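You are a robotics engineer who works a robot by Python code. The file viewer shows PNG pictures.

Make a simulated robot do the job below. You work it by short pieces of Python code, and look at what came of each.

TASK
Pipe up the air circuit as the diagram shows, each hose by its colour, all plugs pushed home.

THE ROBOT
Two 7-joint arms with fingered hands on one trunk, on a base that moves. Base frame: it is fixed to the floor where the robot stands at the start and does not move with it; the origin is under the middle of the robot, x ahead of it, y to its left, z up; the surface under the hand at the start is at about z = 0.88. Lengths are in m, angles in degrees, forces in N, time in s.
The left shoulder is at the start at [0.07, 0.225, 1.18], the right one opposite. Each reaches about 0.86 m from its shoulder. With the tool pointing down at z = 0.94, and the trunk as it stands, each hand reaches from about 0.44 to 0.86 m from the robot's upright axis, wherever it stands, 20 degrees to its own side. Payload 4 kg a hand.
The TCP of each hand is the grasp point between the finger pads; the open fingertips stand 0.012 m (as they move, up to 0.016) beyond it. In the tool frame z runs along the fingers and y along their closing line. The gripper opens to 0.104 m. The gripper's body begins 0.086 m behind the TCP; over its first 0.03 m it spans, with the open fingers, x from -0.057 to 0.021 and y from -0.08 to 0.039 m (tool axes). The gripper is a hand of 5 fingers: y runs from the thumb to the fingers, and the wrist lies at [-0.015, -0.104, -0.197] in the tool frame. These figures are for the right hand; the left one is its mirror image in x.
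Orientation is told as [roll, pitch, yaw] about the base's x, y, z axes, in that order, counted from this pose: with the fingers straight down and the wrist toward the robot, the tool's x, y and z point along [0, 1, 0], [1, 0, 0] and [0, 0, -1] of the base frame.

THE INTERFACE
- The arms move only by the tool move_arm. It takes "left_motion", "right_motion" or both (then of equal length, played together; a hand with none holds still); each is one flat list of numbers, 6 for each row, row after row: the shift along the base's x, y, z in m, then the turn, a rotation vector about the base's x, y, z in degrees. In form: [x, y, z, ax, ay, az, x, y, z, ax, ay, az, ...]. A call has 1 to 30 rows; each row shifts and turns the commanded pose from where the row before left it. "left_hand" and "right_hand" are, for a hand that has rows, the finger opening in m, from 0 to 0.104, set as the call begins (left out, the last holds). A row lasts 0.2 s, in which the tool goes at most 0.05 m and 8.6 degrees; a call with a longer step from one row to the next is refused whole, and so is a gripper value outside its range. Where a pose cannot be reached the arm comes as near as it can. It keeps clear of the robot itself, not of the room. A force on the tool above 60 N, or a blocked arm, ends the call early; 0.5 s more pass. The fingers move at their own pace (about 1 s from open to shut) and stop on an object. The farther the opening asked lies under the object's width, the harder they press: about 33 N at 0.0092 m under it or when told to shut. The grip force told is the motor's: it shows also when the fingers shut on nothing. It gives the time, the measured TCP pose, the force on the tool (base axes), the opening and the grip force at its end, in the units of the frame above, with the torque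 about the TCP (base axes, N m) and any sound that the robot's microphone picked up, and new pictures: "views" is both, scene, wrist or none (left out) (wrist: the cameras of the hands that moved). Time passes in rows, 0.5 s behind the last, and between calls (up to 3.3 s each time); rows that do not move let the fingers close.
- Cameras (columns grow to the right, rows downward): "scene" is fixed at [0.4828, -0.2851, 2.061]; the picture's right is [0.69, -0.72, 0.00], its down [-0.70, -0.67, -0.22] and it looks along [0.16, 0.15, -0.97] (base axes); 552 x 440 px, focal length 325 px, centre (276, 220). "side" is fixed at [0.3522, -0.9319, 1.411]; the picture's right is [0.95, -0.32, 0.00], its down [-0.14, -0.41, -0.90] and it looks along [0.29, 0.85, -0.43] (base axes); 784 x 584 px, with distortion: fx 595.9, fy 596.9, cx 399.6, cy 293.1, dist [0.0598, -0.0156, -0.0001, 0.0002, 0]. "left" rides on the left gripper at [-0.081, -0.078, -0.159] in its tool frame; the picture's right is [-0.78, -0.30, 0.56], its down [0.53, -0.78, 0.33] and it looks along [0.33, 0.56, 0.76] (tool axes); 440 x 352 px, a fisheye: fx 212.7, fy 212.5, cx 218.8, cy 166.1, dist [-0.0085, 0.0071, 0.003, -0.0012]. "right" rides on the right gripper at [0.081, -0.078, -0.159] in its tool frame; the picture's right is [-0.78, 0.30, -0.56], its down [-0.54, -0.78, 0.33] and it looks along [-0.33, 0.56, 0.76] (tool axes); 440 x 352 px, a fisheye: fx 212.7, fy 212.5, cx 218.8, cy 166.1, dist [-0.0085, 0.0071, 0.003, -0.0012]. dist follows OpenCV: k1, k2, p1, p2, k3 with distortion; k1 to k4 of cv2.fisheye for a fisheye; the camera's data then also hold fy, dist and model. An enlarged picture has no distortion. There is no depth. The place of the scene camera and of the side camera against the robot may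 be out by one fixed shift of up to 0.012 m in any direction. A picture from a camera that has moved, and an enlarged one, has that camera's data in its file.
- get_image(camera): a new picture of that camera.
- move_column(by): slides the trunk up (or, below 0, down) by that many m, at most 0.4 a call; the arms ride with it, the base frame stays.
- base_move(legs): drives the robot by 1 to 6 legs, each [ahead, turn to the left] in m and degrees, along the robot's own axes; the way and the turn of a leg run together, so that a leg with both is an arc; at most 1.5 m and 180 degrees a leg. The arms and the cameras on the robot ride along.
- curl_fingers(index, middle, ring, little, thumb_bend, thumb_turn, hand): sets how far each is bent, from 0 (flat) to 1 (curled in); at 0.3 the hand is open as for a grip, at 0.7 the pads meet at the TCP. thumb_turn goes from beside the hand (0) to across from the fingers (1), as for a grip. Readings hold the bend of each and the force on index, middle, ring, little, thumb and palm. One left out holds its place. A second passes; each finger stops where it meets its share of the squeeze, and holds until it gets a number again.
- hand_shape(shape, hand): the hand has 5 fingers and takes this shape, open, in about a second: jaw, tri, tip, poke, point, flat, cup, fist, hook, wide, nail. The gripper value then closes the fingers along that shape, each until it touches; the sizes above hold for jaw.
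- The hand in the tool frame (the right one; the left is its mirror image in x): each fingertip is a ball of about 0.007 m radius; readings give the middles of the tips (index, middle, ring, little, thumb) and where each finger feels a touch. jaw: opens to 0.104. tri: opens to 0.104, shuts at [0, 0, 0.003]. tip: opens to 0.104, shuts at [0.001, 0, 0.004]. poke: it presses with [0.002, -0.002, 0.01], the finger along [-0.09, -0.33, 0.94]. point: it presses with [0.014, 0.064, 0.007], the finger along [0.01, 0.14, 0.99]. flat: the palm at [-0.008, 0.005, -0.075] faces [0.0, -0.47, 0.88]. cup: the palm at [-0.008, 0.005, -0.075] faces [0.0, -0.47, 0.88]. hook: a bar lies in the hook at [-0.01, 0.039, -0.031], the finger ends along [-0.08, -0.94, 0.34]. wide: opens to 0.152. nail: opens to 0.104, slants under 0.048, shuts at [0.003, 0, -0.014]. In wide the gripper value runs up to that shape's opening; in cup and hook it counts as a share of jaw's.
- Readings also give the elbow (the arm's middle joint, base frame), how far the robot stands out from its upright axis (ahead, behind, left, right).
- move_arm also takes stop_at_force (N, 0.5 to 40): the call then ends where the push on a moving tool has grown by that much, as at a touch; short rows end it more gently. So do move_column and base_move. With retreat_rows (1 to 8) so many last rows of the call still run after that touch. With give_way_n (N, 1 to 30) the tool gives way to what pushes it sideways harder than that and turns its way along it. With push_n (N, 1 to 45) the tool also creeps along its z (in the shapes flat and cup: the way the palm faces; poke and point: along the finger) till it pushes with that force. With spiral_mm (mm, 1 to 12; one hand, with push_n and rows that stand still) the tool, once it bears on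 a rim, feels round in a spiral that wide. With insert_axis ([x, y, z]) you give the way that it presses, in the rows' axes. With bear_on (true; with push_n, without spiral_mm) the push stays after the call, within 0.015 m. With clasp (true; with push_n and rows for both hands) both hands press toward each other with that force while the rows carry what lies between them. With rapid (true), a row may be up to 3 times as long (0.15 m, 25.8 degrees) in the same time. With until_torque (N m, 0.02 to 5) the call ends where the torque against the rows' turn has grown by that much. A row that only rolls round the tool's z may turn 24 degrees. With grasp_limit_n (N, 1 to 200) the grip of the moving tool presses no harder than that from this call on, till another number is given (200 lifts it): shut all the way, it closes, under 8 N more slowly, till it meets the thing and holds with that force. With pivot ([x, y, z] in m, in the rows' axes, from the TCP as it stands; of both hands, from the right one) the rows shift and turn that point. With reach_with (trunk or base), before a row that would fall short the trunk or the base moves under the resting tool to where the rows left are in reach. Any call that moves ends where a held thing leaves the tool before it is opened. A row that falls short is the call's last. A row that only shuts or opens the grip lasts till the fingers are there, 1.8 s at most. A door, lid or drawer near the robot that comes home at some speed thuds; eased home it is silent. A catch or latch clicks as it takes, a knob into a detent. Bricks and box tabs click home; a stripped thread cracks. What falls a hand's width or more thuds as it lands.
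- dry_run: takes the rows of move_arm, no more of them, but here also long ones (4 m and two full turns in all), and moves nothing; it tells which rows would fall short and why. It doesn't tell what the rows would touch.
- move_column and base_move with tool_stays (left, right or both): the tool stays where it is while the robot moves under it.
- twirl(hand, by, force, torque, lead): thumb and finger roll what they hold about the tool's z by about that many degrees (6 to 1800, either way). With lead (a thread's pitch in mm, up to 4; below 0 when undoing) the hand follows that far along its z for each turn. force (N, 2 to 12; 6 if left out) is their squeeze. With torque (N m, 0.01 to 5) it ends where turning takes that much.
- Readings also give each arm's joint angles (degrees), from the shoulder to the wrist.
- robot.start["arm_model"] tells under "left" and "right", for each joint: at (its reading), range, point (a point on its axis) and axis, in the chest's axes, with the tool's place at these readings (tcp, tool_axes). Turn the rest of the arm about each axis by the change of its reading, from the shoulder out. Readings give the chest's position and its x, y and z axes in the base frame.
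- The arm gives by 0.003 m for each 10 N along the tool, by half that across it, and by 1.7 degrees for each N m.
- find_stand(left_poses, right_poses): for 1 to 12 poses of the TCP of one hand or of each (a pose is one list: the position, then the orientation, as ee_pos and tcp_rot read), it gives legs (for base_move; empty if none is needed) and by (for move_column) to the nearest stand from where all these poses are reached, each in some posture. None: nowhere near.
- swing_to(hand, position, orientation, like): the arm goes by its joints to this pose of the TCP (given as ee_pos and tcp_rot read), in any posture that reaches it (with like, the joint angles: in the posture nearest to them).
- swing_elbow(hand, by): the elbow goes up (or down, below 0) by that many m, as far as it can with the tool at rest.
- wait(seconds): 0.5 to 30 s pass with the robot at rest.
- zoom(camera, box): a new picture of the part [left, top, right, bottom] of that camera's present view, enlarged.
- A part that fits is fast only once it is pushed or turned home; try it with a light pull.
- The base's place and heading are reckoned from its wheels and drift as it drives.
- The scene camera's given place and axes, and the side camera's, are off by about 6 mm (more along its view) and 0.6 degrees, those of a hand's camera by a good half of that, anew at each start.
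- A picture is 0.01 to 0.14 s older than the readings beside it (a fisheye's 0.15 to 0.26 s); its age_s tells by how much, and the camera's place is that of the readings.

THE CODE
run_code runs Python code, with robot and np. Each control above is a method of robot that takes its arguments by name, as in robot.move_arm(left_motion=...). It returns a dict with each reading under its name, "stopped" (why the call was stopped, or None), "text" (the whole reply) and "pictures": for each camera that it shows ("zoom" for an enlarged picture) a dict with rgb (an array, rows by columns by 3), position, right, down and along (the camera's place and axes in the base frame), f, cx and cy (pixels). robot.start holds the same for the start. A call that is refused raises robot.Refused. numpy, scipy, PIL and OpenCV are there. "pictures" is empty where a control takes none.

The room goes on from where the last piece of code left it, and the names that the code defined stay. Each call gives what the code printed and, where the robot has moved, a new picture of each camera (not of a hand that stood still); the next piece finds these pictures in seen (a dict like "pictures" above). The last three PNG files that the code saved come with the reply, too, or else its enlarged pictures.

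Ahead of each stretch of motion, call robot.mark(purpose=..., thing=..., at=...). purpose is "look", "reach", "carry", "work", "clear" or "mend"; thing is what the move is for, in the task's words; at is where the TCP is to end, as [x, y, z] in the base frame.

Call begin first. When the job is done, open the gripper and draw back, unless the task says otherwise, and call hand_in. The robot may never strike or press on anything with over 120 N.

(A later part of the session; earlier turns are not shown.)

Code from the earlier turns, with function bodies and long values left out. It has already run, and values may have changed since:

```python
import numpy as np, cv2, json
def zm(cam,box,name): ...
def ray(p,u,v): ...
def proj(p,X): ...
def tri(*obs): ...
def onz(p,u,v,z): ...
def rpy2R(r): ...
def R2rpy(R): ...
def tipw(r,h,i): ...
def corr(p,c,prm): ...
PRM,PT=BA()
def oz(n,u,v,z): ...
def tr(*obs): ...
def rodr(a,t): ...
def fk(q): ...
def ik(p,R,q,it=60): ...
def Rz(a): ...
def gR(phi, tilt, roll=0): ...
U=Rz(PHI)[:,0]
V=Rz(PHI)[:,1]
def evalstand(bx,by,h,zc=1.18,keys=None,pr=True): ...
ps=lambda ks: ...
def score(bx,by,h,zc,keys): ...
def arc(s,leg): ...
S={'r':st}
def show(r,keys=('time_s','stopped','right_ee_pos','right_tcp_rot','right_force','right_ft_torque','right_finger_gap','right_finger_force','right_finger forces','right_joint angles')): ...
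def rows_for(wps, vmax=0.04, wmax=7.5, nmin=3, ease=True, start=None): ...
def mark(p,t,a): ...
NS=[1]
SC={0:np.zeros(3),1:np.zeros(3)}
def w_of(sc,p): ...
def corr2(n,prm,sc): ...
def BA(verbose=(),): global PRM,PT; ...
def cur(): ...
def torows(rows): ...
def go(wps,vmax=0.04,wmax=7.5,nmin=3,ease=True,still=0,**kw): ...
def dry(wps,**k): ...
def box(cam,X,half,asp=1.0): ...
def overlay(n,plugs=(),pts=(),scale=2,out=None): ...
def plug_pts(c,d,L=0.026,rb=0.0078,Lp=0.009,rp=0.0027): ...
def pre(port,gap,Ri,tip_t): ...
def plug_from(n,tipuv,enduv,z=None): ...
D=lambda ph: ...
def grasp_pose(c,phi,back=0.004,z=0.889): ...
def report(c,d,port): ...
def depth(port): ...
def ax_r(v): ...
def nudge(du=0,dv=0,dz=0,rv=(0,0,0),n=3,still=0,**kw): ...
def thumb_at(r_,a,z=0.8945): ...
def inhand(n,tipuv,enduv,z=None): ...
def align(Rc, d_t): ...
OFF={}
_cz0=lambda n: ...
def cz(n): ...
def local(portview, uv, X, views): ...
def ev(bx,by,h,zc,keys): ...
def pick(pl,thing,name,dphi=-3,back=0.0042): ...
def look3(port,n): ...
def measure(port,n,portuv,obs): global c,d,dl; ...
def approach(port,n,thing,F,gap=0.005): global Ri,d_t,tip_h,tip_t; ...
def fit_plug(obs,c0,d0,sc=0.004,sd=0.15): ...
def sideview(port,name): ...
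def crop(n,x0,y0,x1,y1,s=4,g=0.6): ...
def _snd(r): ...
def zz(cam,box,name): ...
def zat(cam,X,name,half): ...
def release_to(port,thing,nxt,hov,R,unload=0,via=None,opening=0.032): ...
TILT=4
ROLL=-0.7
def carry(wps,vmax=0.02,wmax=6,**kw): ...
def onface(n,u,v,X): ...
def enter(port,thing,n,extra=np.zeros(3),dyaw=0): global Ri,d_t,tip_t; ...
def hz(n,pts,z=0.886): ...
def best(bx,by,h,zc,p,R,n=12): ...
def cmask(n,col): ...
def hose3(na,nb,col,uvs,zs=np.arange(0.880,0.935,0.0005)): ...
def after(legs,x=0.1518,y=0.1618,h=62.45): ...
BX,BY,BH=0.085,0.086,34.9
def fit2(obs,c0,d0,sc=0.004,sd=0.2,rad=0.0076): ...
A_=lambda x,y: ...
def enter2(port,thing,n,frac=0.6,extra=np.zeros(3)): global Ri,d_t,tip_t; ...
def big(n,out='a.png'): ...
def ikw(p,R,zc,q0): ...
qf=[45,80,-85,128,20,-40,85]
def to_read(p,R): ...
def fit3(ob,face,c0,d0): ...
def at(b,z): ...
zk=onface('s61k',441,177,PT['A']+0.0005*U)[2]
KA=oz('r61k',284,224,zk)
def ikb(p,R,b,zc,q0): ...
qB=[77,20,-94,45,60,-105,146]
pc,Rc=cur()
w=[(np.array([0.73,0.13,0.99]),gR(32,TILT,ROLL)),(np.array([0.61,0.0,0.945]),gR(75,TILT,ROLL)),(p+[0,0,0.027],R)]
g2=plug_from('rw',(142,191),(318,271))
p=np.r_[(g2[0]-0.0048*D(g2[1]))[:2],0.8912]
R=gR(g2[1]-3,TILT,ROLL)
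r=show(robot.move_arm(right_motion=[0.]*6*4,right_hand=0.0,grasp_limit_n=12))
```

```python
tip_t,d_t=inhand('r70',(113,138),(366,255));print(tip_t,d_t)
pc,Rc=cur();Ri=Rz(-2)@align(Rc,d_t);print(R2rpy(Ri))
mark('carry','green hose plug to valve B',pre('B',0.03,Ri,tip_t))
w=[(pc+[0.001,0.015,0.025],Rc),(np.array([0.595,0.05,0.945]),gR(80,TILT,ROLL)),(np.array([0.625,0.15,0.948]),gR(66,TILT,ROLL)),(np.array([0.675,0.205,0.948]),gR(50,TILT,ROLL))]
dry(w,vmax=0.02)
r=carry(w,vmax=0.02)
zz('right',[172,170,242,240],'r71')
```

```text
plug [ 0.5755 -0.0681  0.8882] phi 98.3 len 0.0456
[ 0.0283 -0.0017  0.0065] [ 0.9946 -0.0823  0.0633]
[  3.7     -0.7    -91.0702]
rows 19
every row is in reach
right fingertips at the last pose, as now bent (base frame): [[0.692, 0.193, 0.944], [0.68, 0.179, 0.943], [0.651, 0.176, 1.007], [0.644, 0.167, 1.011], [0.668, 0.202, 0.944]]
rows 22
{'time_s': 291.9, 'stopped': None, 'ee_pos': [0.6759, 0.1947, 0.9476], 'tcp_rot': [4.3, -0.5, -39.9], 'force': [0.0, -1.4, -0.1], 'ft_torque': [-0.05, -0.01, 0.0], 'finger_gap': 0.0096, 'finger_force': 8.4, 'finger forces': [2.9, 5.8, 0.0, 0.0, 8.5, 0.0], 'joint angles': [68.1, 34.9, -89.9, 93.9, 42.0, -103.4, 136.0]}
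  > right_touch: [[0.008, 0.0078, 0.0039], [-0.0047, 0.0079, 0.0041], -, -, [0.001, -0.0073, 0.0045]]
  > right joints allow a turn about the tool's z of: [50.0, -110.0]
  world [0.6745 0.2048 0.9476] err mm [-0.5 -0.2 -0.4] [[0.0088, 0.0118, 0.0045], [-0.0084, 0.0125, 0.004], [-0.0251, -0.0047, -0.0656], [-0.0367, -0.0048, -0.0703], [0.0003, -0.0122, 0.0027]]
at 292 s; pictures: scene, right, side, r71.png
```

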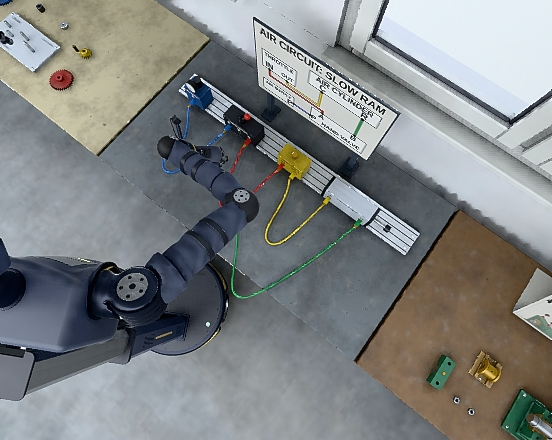

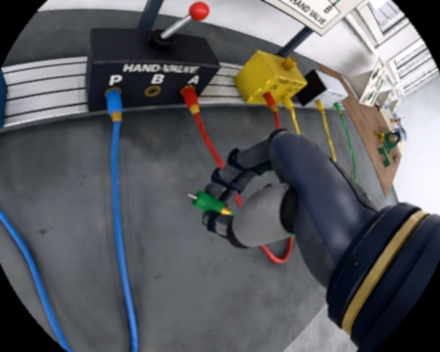

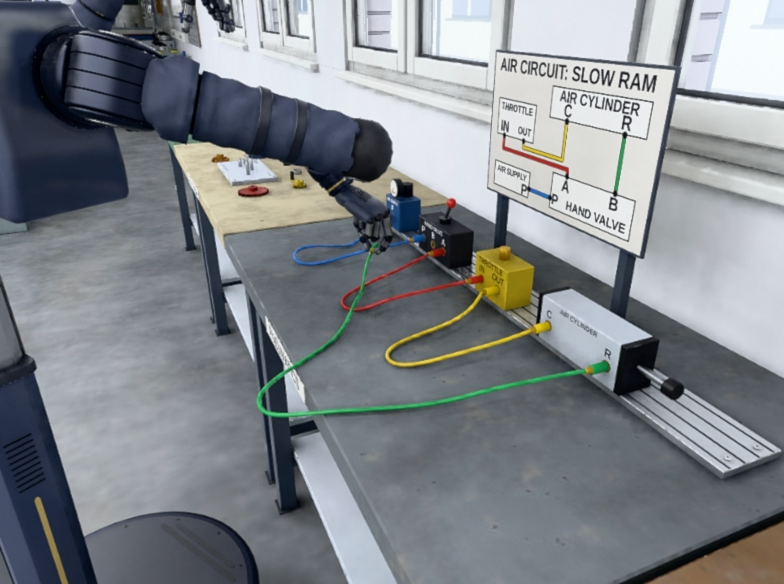

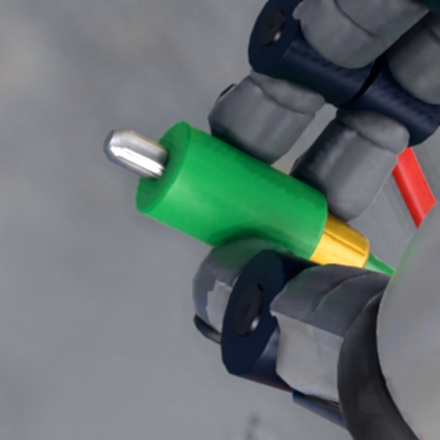

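```python
r=show(robot.base_move(legs=[[0.05,0]]))
NS[0]=4;SC[4]=SC[3].copy()
print(r['text'].split('robot x')[1][:120],cur()[0])
zat('right',PT['B']+0.03*V+[0,0,0.02],'cB4',50);zat('side',cur()[0],'cs4',22);overlay('cB4',[],[PT['B'],KA])
```

```text
{'time_s': 293.5, 'stopped': None, 'ee_pos': [0.7207, 0.2238, 0.946], 'tcp_rot': [4.2, -0.5, -39.9], 'force': [0.1, -0.1, 0.1], 'ft_torque': [-0.01, 0.02, -0.02], 'finger_gap': 0.0082, 'finger_force': 8.7, 'finger forces': [2.9, 5.2, 0.0, 0.1, 8.0, 0.0], 'joint angles': [68.1, 35.0, -89.9, 94.0, 42.0, -103.4, 136.0]}
  > right_touch: [[0.0081, 0.0063, 0.0042], [-0.0061, 0.0079, 0.004], -, -, [0.0012, -0.0071, 0.004]]
, y, heading: [0.1235, 0.1019, 34.6]
stands out: [0.652, 0.27, 0.487, 0.464]
chest position: [0.1306, 0.1058, 1.3126]
ch [0.7192 0.234  0.946 ]
at 294 s; pictures: scene, right, left, side, cB4.png, cs4.png, cB4_o.png
```

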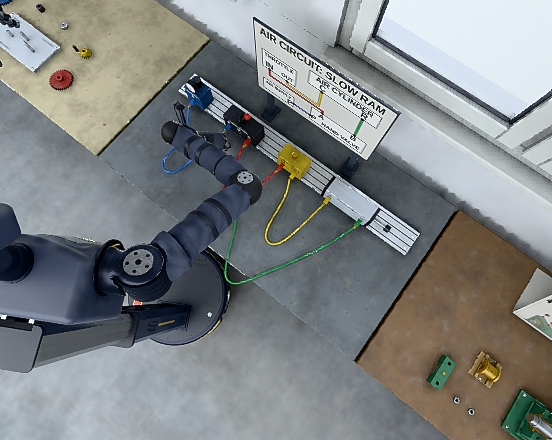

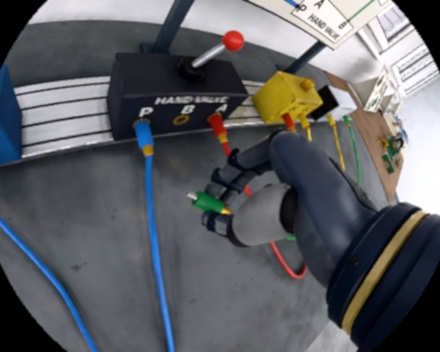

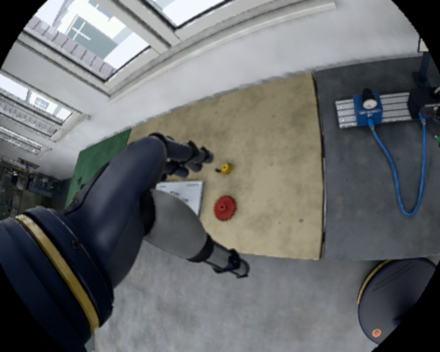

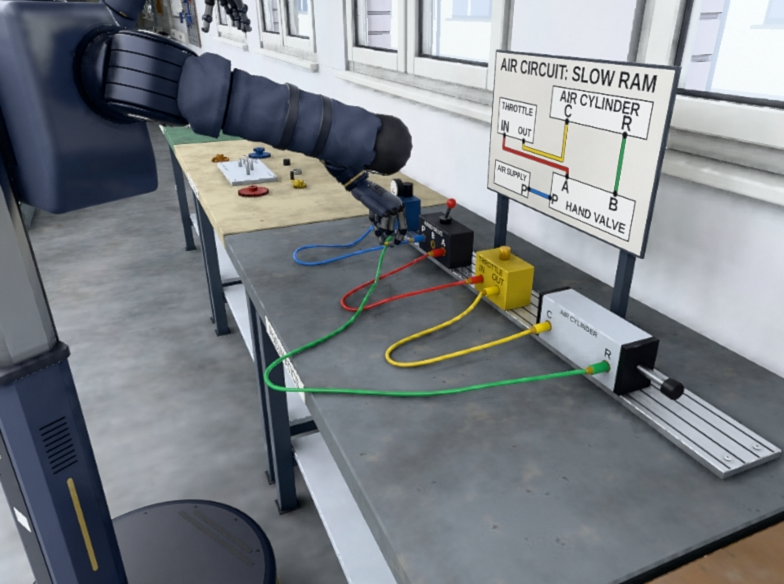

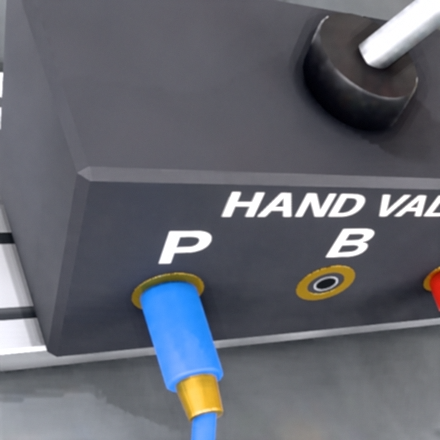

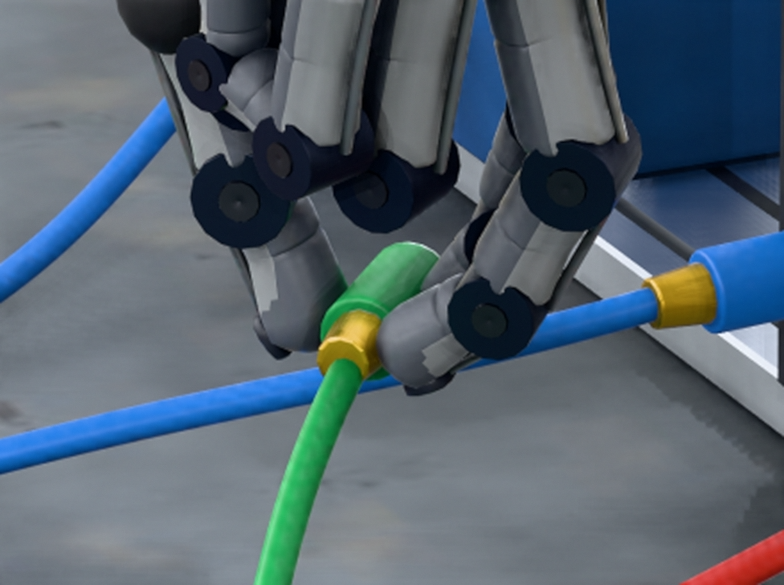

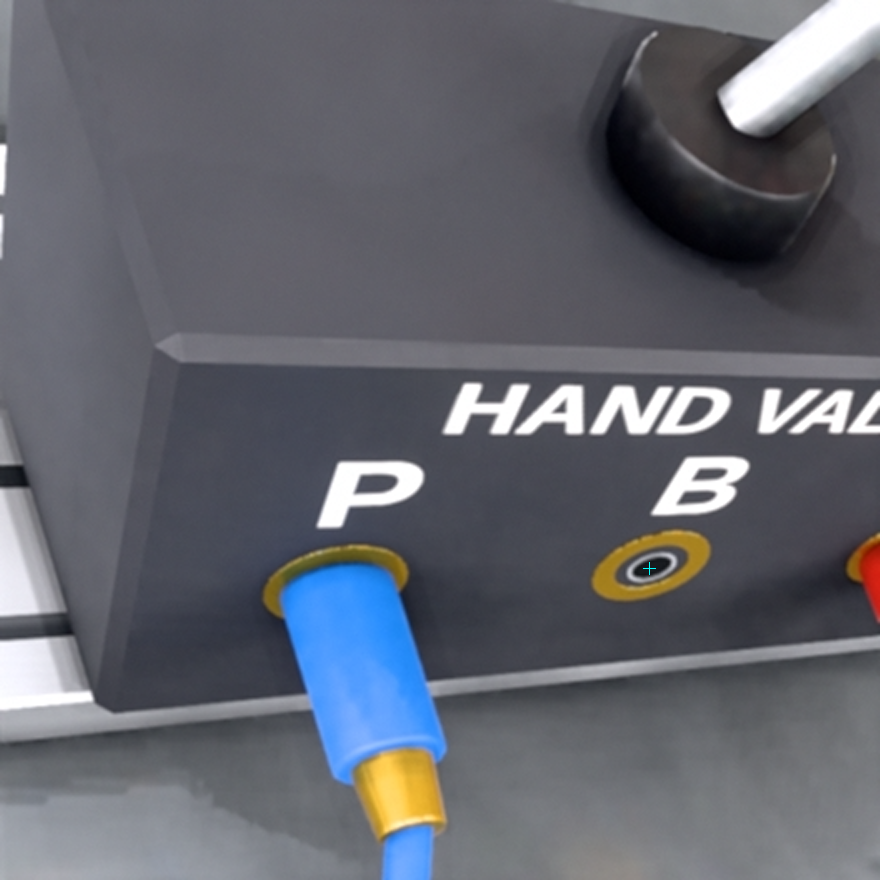

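```python
dl=local('cB4',(325.5,283),PT['B'],[])
KB=oz('cB4',91.5,181,zk);KB2=onface('cB4',91.5,181,PT['B']+0.0003*U);print((KB-PT['B'])@U,(KB-PT['B'])@V,(KB2-PT['B'])@V,KB2[2],zk)
rr=robot.get_image(camera='right');print([k for k in rr.keys()][:12])
if 'right_ee_pos' in rr: S['r']=rr;print(cur()[0])
w=[(pre('B',0.05,Ri,tip_t)+[0,0,0.008],Rz(18)@Ri),(pre('B',0.022,Ri,tip_t),Ri)]
dry(w+[(pre('B',-0.019,Ri,tip_t),Ri)],vmax=0.015)
```

```text
hand offset (u,v) mm [-0.4  0.4]
0.0004941012030520159 0.0721091620040995 0.07218713869558603 0.9706228664270434 0.9703799559341546
['stopped', 'text', 'taken', 'pictures']
rows 12
every row is in reach
right fingertips at the last pose, as now bent (base frame): [[0.818, 0.207, 0.928], [0.801, 0.208, 0.927], [0.78, 0.225, 0.994], [0.767, 0.226, 1.0], [0.81, 0.232, 0.927]]
at 294 s; pictures: scene, side
```

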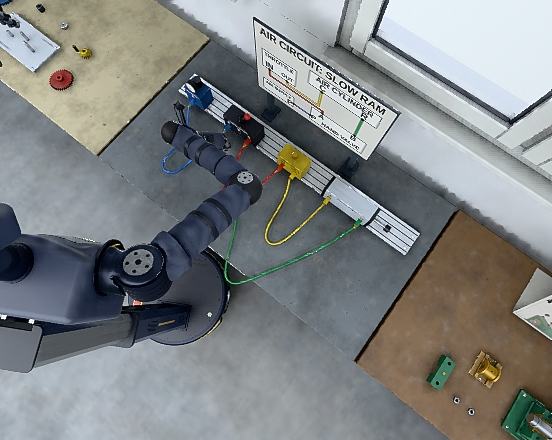

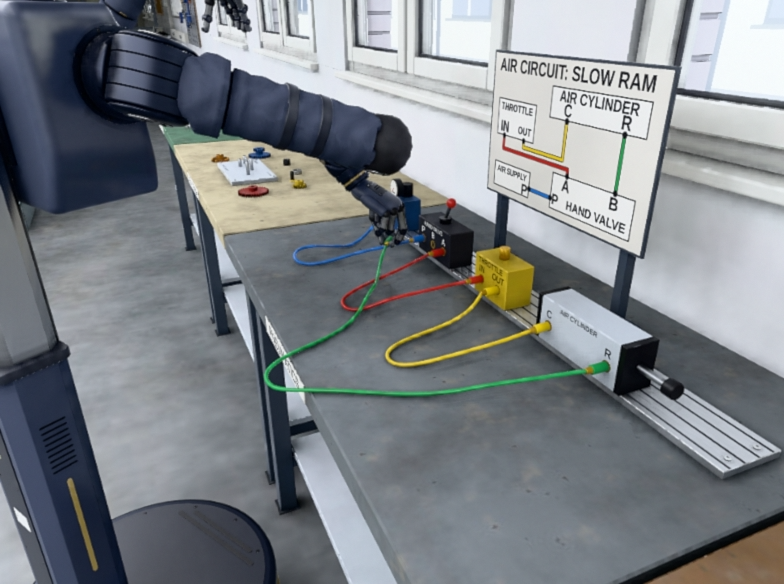

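```python
mark('carry','green hose plug to valve B',pre('B',0.02,Ri,tip_t))
w=[(pre('B',0.05,Ri,tip_t)+[0,0,0.008],Rz(18)@Ri),(pre('B',0.018,Ri,tip_t),Ri)]
r=go(w,vmax=0.015);depth('B');print(r['right_fingertips'])
zz('right',[172,170,242,240],'r72');zat('right',KB,'r72k',25);zat('side',cur()[0]+0.012*U,'s72',16);big('r72')
```

```text
rows 9
{'time_s': 296.3, 'stopped': None, 'ee_pos': [0.772, 0.2154, 0.9318], 'tcp_rot': [4.1, -0.5, -91.0], 'force': [0.0, -0.7, -0.6], 'ft_torque': [-0.03, -0.03, 0.03], 'finger_gap': 0.0092, 'finger_force': 8.2, 'finger forces': [3.1, 5.0, 0.0, 0.1, 8.0, 0.1], 'joint angles': [66.5, 18.6, -77.3, 50.9, 51.5, -112.9, 156.5]}
  > right_touch: [[0.0087, 0.007, 0.0042], [-0.0056, 0.0075, 0.0048], -, -, [0.0014, -0.007, 0.0036]]
  > right joints allow a turn about the tool's z of: [30.0, -150.0]
  world [0.7705 0.2257 0.9318] err mm [-2.6 -2.   1.4]
tip-port (u,v,z) mm [-20.7  -1.7   1.6]
[[0.0091, 0.0123, 0.0038], [-0.0091, 0.0105, 0.0026], [-0.0251, -0.0047, -0.0656], [-0.0367, -0.0048, -0.0703], [0.0011, -0.0136, 0.0038]]
at 296 s; pictures: scene, right, side, r72k.png, s72.png, a.png
```

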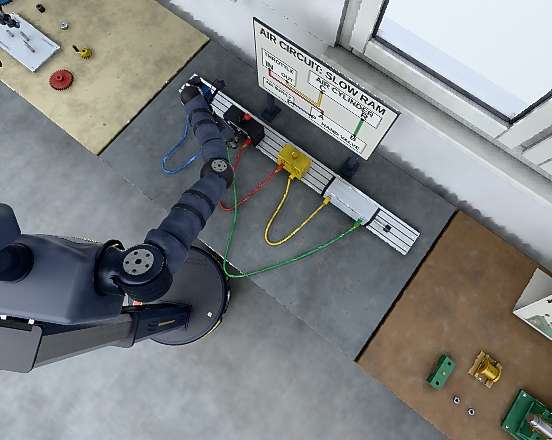

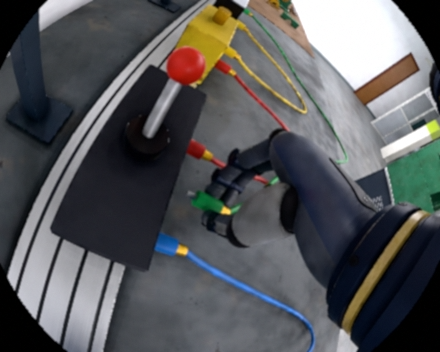

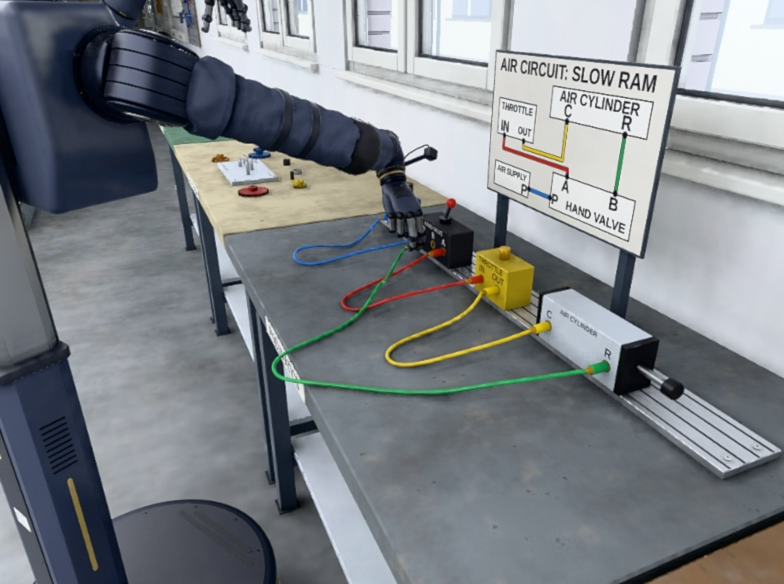

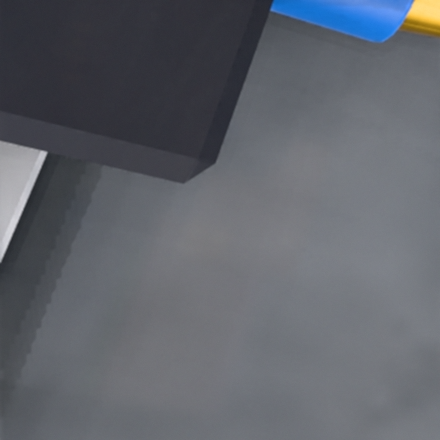

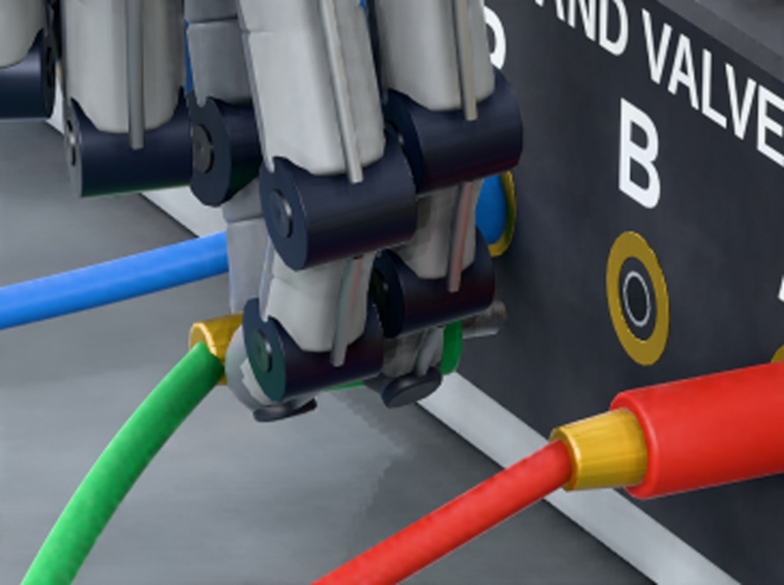

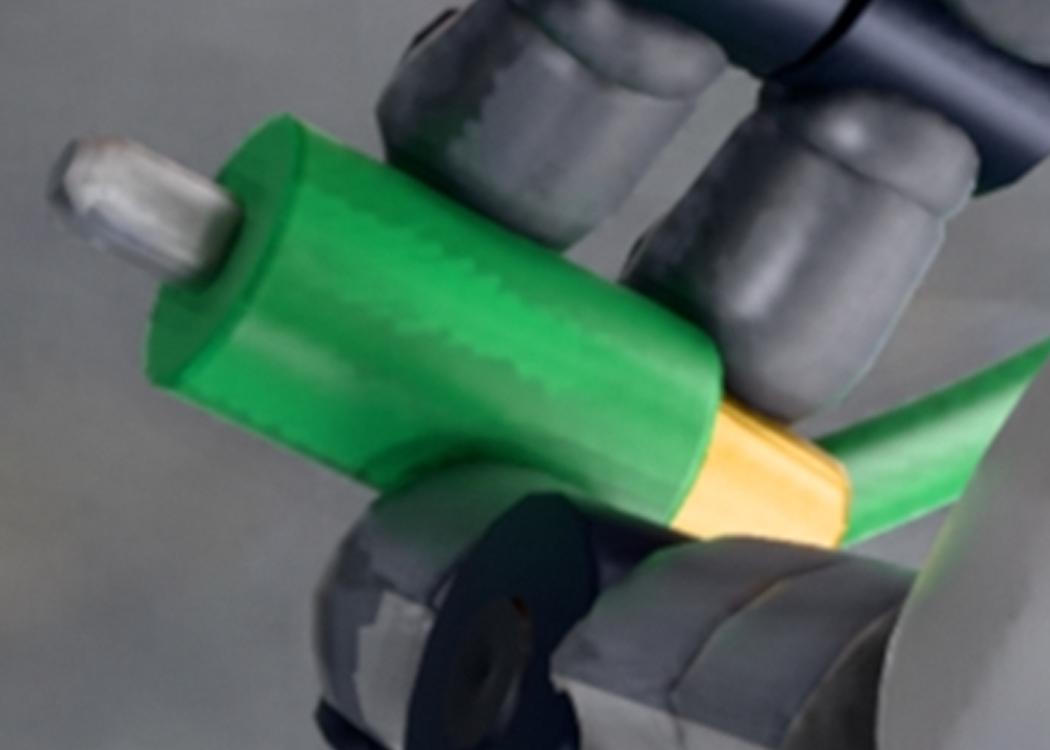

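```python
zat('right',KA,'r72a',25)
dl=local('r72k',(216,163),KB,['r72'])
pc,Rc=cur();d0=Rc@d_t
ob=[('r72','ax',*A_(63,176),0.022)]+[('r72','sil',*A_(*q)) for q in [(310,127),(385,164),(570,257),(690,322),(185,394),(370,487)]]+[('r72','rim',*A_(*q),0.013) for q in [(304,145),(294,205),(262,280),(222,340),(185,375),(218,178),(258,135),(160,285),(147,350)]]+[('s72','ax',206,353,-0.0235),('s72','ax',504,317,0.022),('s72','low',345,389,0.0074),('s72','low',448,374,0.0074)]
c,d=fit3(ob,('r72','ax',*A_(225,250),0.013),pc+dl+Rc@tip_t-0.022*d0,d0);report(c,d,'B');overlay('s72',[(c,d)],[PT['B']],scale=1)
OFF['r72a']=dl;overlay('r72a',[],[KA])
```

```text
hand offset (u,v) mm [-2.8  2. ]
res [ 0.4 -0.1 -0.1  0.2  0.1 -0.5 -0.4 -0.6 -0.7 -0.7  0.5 -0.   0.3  0.6
 -0.7 -0.9  0.5 -1.   0.4  0.1  1.  -0.   0.8 -0.  -0.9  0.7 -0.1 -0.2] side u shift -1.4 rad 7.29 pin 8.6
res [-0.   0.  -0.  -0.  -0.1 -0.5 -0.2 -0.4 -1.1 -0.9  0.7 -0.5 -0.   0.7
 -0.2 -1.1 -0.1  0.1  1.   1.2  0.4 -0.7  0.4 -1.1  1.8  0.6 -1.3 -0.
 -1.2  1.2  0.3  1.9 -0.3 -0.3] side u shift -1.5 rad 7.34 pin 8.7
tip-port (u,v,z) mm [-22.1  -0.9   1.2] heading 1.8 pitch up 0.2 tool tip [ 0.0268 -0.0024  0.0067] tool d [ 0.9967 -0.0466  0.0672]
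at 296 s; pictures: r72a.png, s72_o.png, r72a_o.png
```

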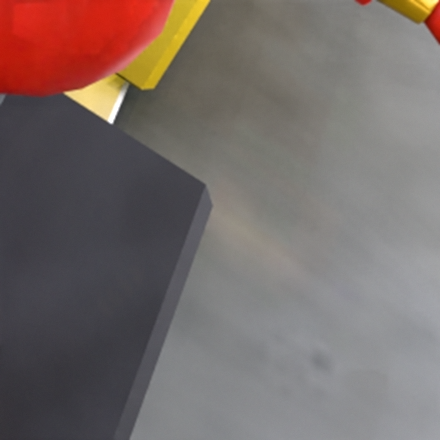

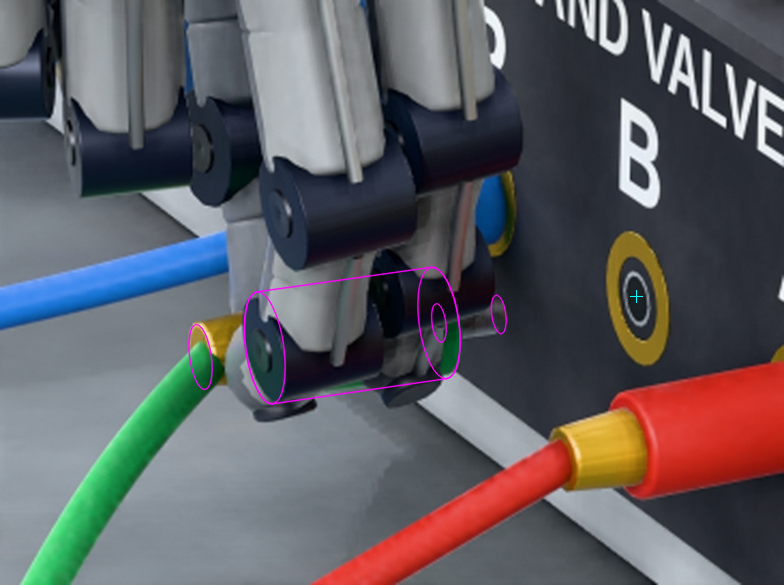

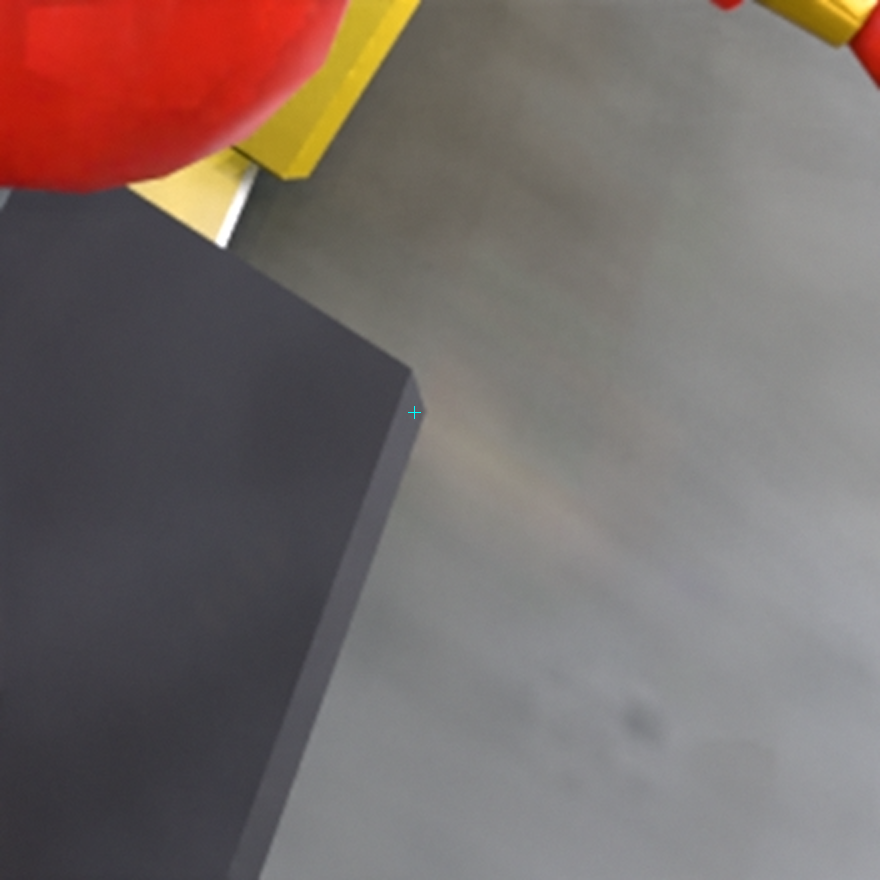

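```python
pc,Rc=cur();tip_t=Rc.T@(c+0.022*d+0.001*U+[0,0,0.0002]-pc);d_t=Rc.T@d;Ri=Rz(1.2)@Rc
dry([(pre('B',-0.019,Ri,tip_t),Ri)],vmax=0.005)
mark('work','green hose plug at valve B',pre('B',-0.009,Ri,tip_t))
r=go([(pre('B',0.005,Ri,tip_t),Ri)],vmax=0.006);depth('B');print(r['right_fingertips'])
zz('right',[172,170,242,240],'r73');zat('right',KB,'r73k',25);zat('side',PT['B']-0.022*U,'s73',12);big('r73')
```

```text
rows 11
every row is in reach
right fingertips at the last pose, as now bent (base frame): [[0.821, 0.208, 0.928], [0.803, 0.209, 0.926], [0.783, 0.225, 0.993], [0.77, 0.226, 0.998], [0.813, 0.233, 0.927]]
rows 5
{'time_s': 297.6, 'stopped': None, 'ee_pos': [0.7877, 0.2167, 0.9305], 'tcp_rot': [3.9, -0.6, -89.9], 'force': [-0.1, 0.3, 0.6], 'ft_torque': [-0.01, -0.01, -0.02], 'finger_gap': 0.0092, 'finger_force': 8.4, 'finger forces': [3.0, 4.9, 0.0, 0.1, 7.9, 0.0], 'joint angles': [67.5, 16.6, -78.0, 44.9, 50.2, -110.2, 152.0]}
  > right_touch: [[0.0089, 0.0068, 0.0053], [-0.0053, 0.007, 0.0037], -, -, [0.0012, -0.0079, 0.0043]]
  > right joints allow a turn about the tool's z of: [20.0, -150.0]
  world [0.7862 0.227  0.9305] err mm [-0.3 -0.5  0.1]
tip-port (u,v,z) mm [-5.4 -0.5  0. ]
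[[0.0091, 0.0123, 0.0038], [-0.0091, 0.0105, 0.0026], [-0.0251, -0.0047, -0.0656], [-0.0367, -0.0048, -0.0703], [0.0011, -0.0136, 0.0038]]
at 298 s; pictures: scene, right, side, r73k.png, s73.png, a.png
```

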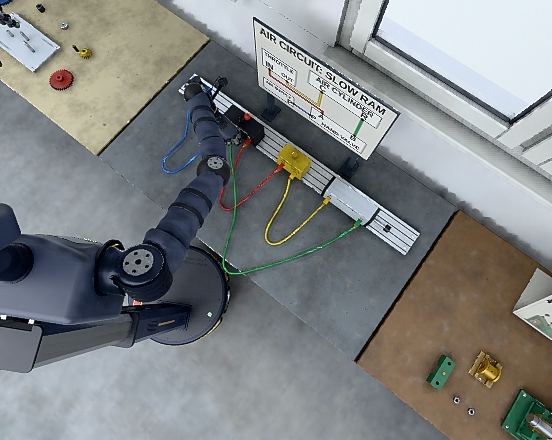

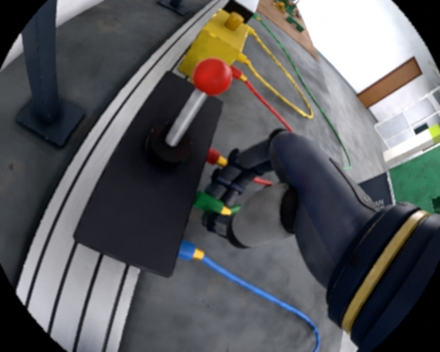

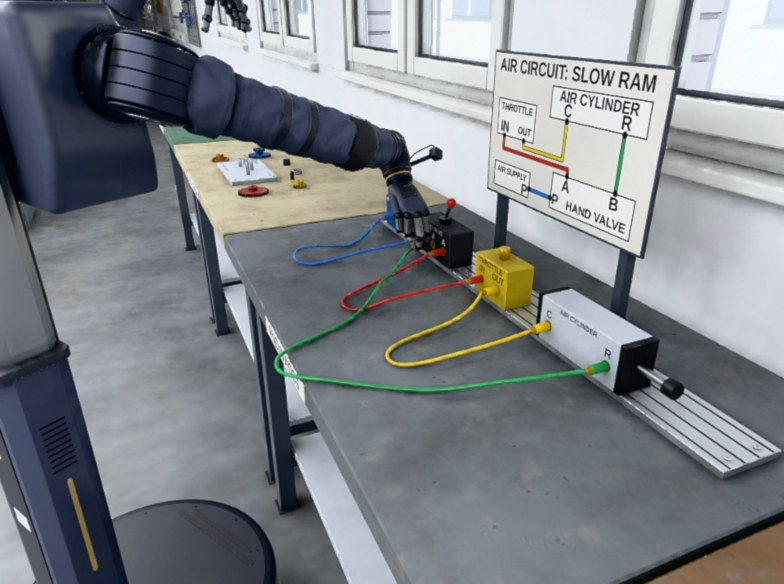

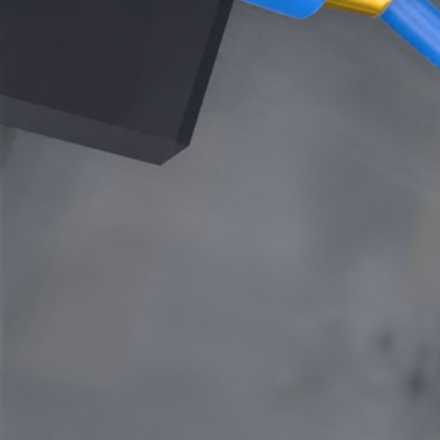

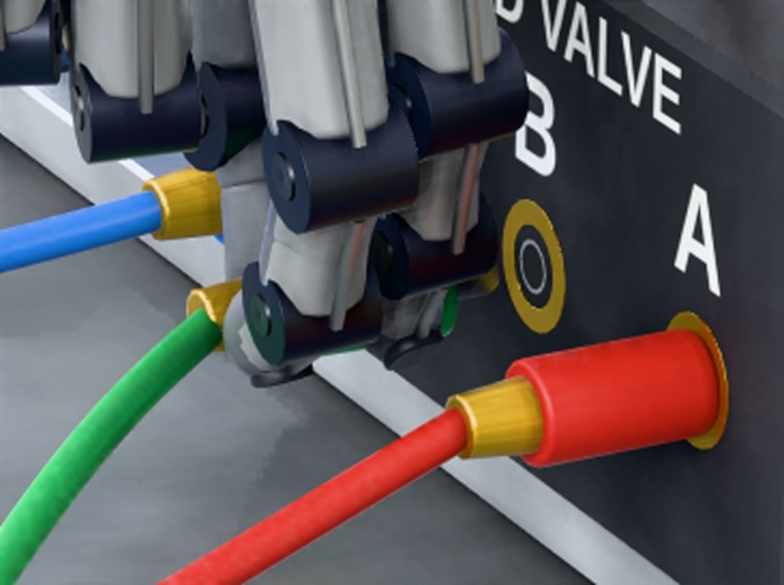

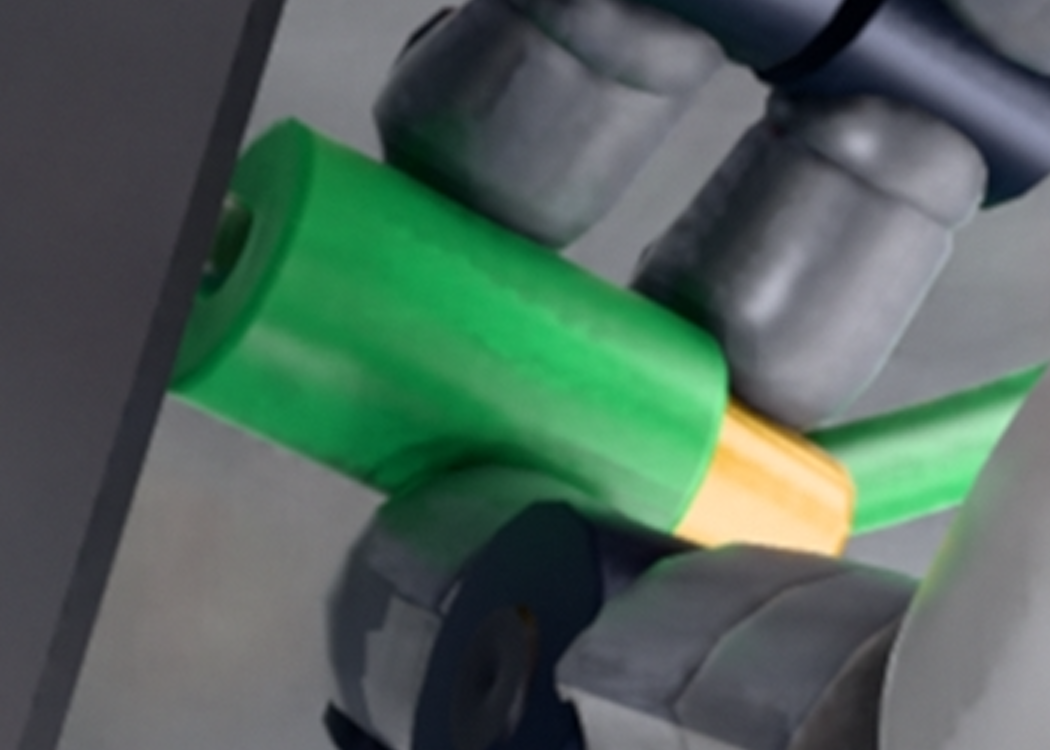

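```python
dl=local('r73k',(189,145),KB,['r73'])
pc,Rc=cur();d0=Rc@d_t
ob2=[('r73',o[1],o[2]+1.5,o[3]+1.5)+tuple(o[4:]) for o in ob if o[0]=='r72']+[('s73','ax',204,319,-0.0235),('s73','low',345,352,0.0074),('s73','low',445,336,0.0074),('s73','low',485,295,0.0025)]
c,d=fit3(ob2,('r73','ax',*A_(229,254),0.013),pc+Rc@tip_t-0.022*d0,d0);report(c,d,'B');overlay('s73',[(c,d)],[PT['B']],scale=1)
e=c+0.022*d-PT['B'];assert abs(e@V)<0.0025 and abs(e[2])<0.0025
tip_t=Rc.T@(c+0.022*d+0.001*U+[0,0,0.0002]-pc);d_t=Rc.T@d;Ri=Rc
r=go([(pre('B',0.002,Ri,tip_t),Ri),(pre('B',-0.012,Ri,tip_t),Ri)],vmax=0.0035,stop_at_force=6);depth('B');print(r['right_fingertips'])
zat('side',PT['B']-0.022*U,'s74',12);overlay('s74',[(PT['B']-0.0137*U,U)],[PT['B']],scale=1);zz('right',[172,170,242,240],'r74')
```

```text
hand offset (u,v) mm [-5.4  2.8]
res [-0.5  0.1 -0.2 -0.  -0.  -0.8 -0.4  0.   0.  -0.9  0.4 -0.2  0.2  0.6
 -0.5 -0.8  0.5 -0.1  0.  -0.1  0.2 -0.2  0.1  0.1 -0.1 -0. ] side u shift -2.5 rad 7.28 pin 9.0
res [-0.   0.  -0.   0.  -0.  -0.9 -0.3  0.1  0.  -1.1  0.5 -0.5  0.1  0.9
  0.1 -0.8  0.1 -0.1  0.6  0.7  0.1 -0.8  0.  -1.3  1.4  0.4 -0.1 -0.2
 -0.6  0.1  0.1  0.5] side u shift -2.6 rad 7.3 pin 9.1
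tip-port (u,v,z) mm [-7.2  0.  -0.5] heading 3.2 pitch up 0.5 tool tip [ 0.0259 -0.0029  0.007 ] tool d [ 0.997  -0.051   0.0582]
rows 8
{'time_s': 299.4, 'stopped': "stopped in row 6 (right hand): the force on the tool changed by as much as was asked; the commanded pose now lies on the row's line, as far along as the tool got", 'ee_pos': [0.7967, 0.2191, 0.9301], 'tcp_rot': [3.8, -0.6, -89.9], 'force': [-0.8, 0.2, -0.4], 'ft_torque': [0.02, -0.02, -0.03], 'finger_gap': 0.0088, 'finger_force': 11.7, 'finger forces': [4.3, 8.3, 0.0, 0.0, 11.2, 0.0], 'joint angles': [68.2, 15.0, -78.1, 40.3, 49.7, -108.8, 149.4]}
  > right_touch: [[0.0073, 0.0064, 0.0052], [-0.0053, 0.0066, 0.0036], -, -, [0.0009, -0.0072, 0.0041]]
  > right joints allow a turn about the tool's z of: [20.0, -150.0]
  > stopped in row 6 (right hand): the force on the tool changed by as much as was asked; the commanded pose now lies on the row's line, as far along as the tool got
  world [0.7952 0.2294 0.9301] err mm [-9.1  0.6 -0.7]
tip-port (u,v,z) mm [ 3.   1.5 -0.8]
[[0.0077, 0.012, 0.0034], [-0.0084, 0.0111, 0.0032], [-0.0251, -0.0047, -0.0656], [-0.0367, -0.0048, -0.0703], [0.0009, -0.0119, 0.0028]]
at 299 s; pictures: scene, right, side, s74.png, s74_o.png, r74.png
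```

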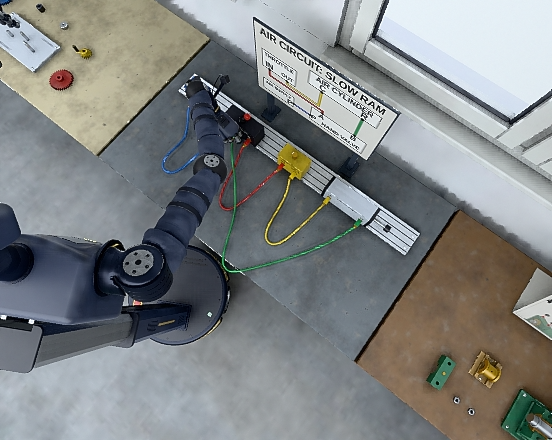

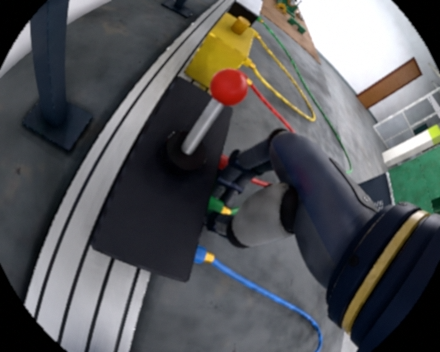

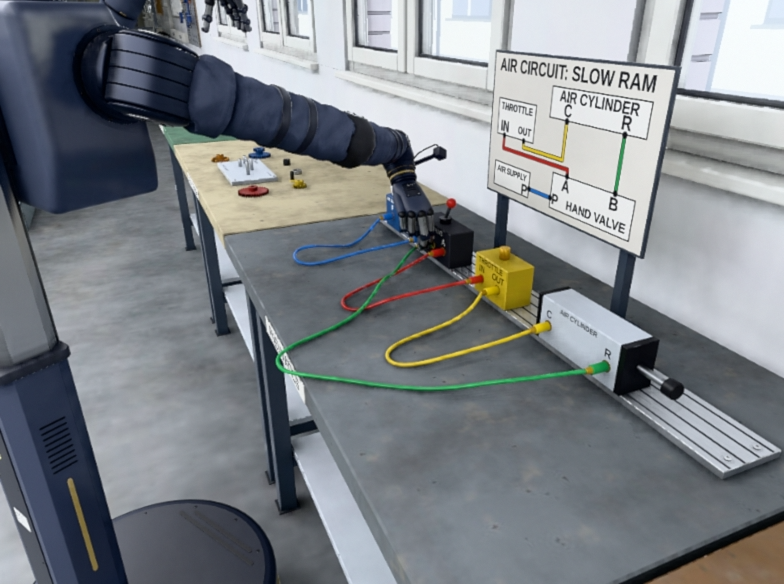

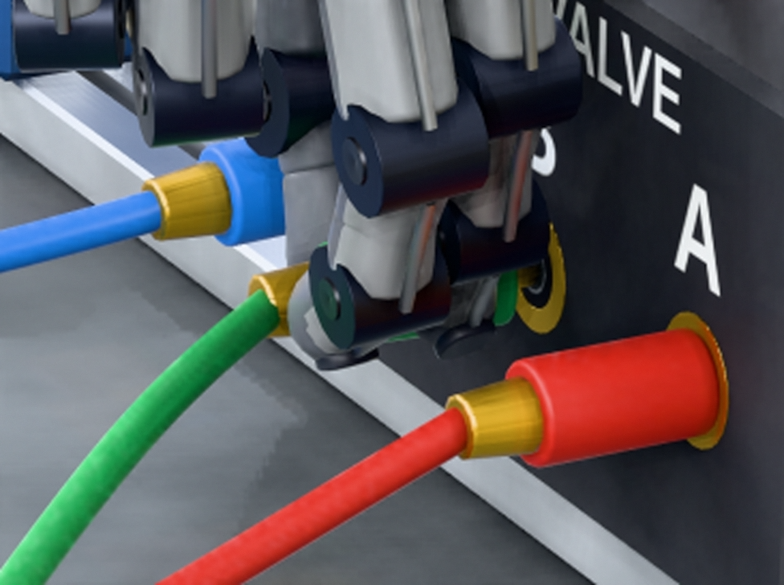

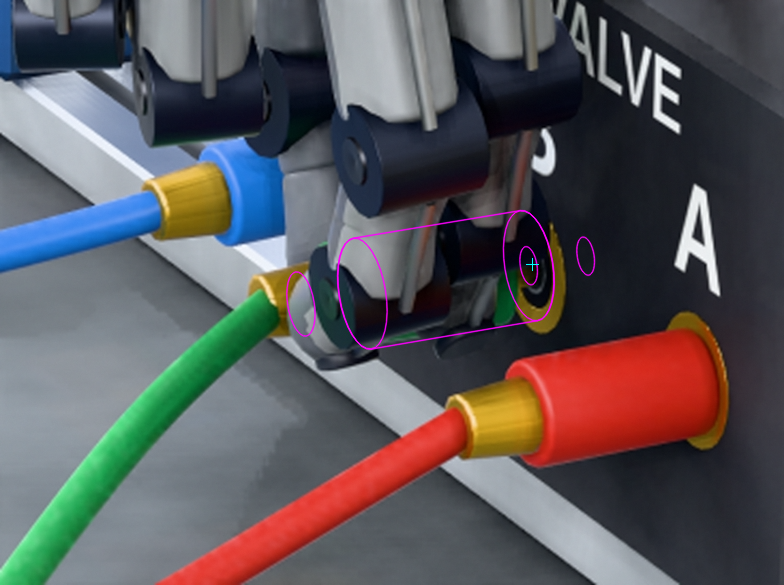

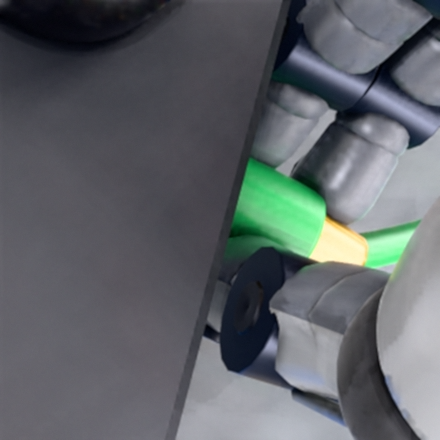

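```python
r=nudge(du=14,dv=0,dz=-0.3,n=6,still=2,grasp_limit_n=20);print(r['right_fingertips'],cur()[0])
zat('side',PT['B']-0.022*U,'s75',12);overlay('s75',[(PT['B']-0.0137*U,U)],[PT['B']],scale=1);zz('right',[172,170,242,240],'r75')
```

```text
{'time_s': 301.1, 'stopped': None, 'ee_pos': [0.8039, 0.2181, 0.9307], 'tcp_rot': [3.3, -0.8, -90.1], 'force': [-16.1, -4.4, 1.0], 'ft_torque': [-0.01, 0.05, -0.11], 'finger_gap': 0.0083, 'finger_force': 20.0, 'finger forces': [9.2, 17.5, 0.0, 0.0, 18.2, 0.0], 'joint angles': [69.1, 12.2, -78.3, 33.1, 49.1, -106.8, 145.7]}
  > right_mean force: [-14.7, -3.69, 1.25]
  > right_touch: [[0.0081, 0.0071, 0.0044], [-0.0062, 0.0079, 0.0035], -, -, [-0.0009, -0.0067, 0.0042]]
  > right joints allow a turn about the tool's z of: [10.0, -150.0]
  > heard: snap
[[0.0081, 0.0111, 0.0043], [-0.0091, 0.011, 0.0034], [-0.0251, -0.0047, -0.0656], [-0.0367, -0.0048, -0.0703], [-0.0015, -0.0115, 0.0028]] [0.8024 0.2285 0.9307]
at 301 s; pictures: scene, right, side, s75.png, s75_o.png, r75.png
```

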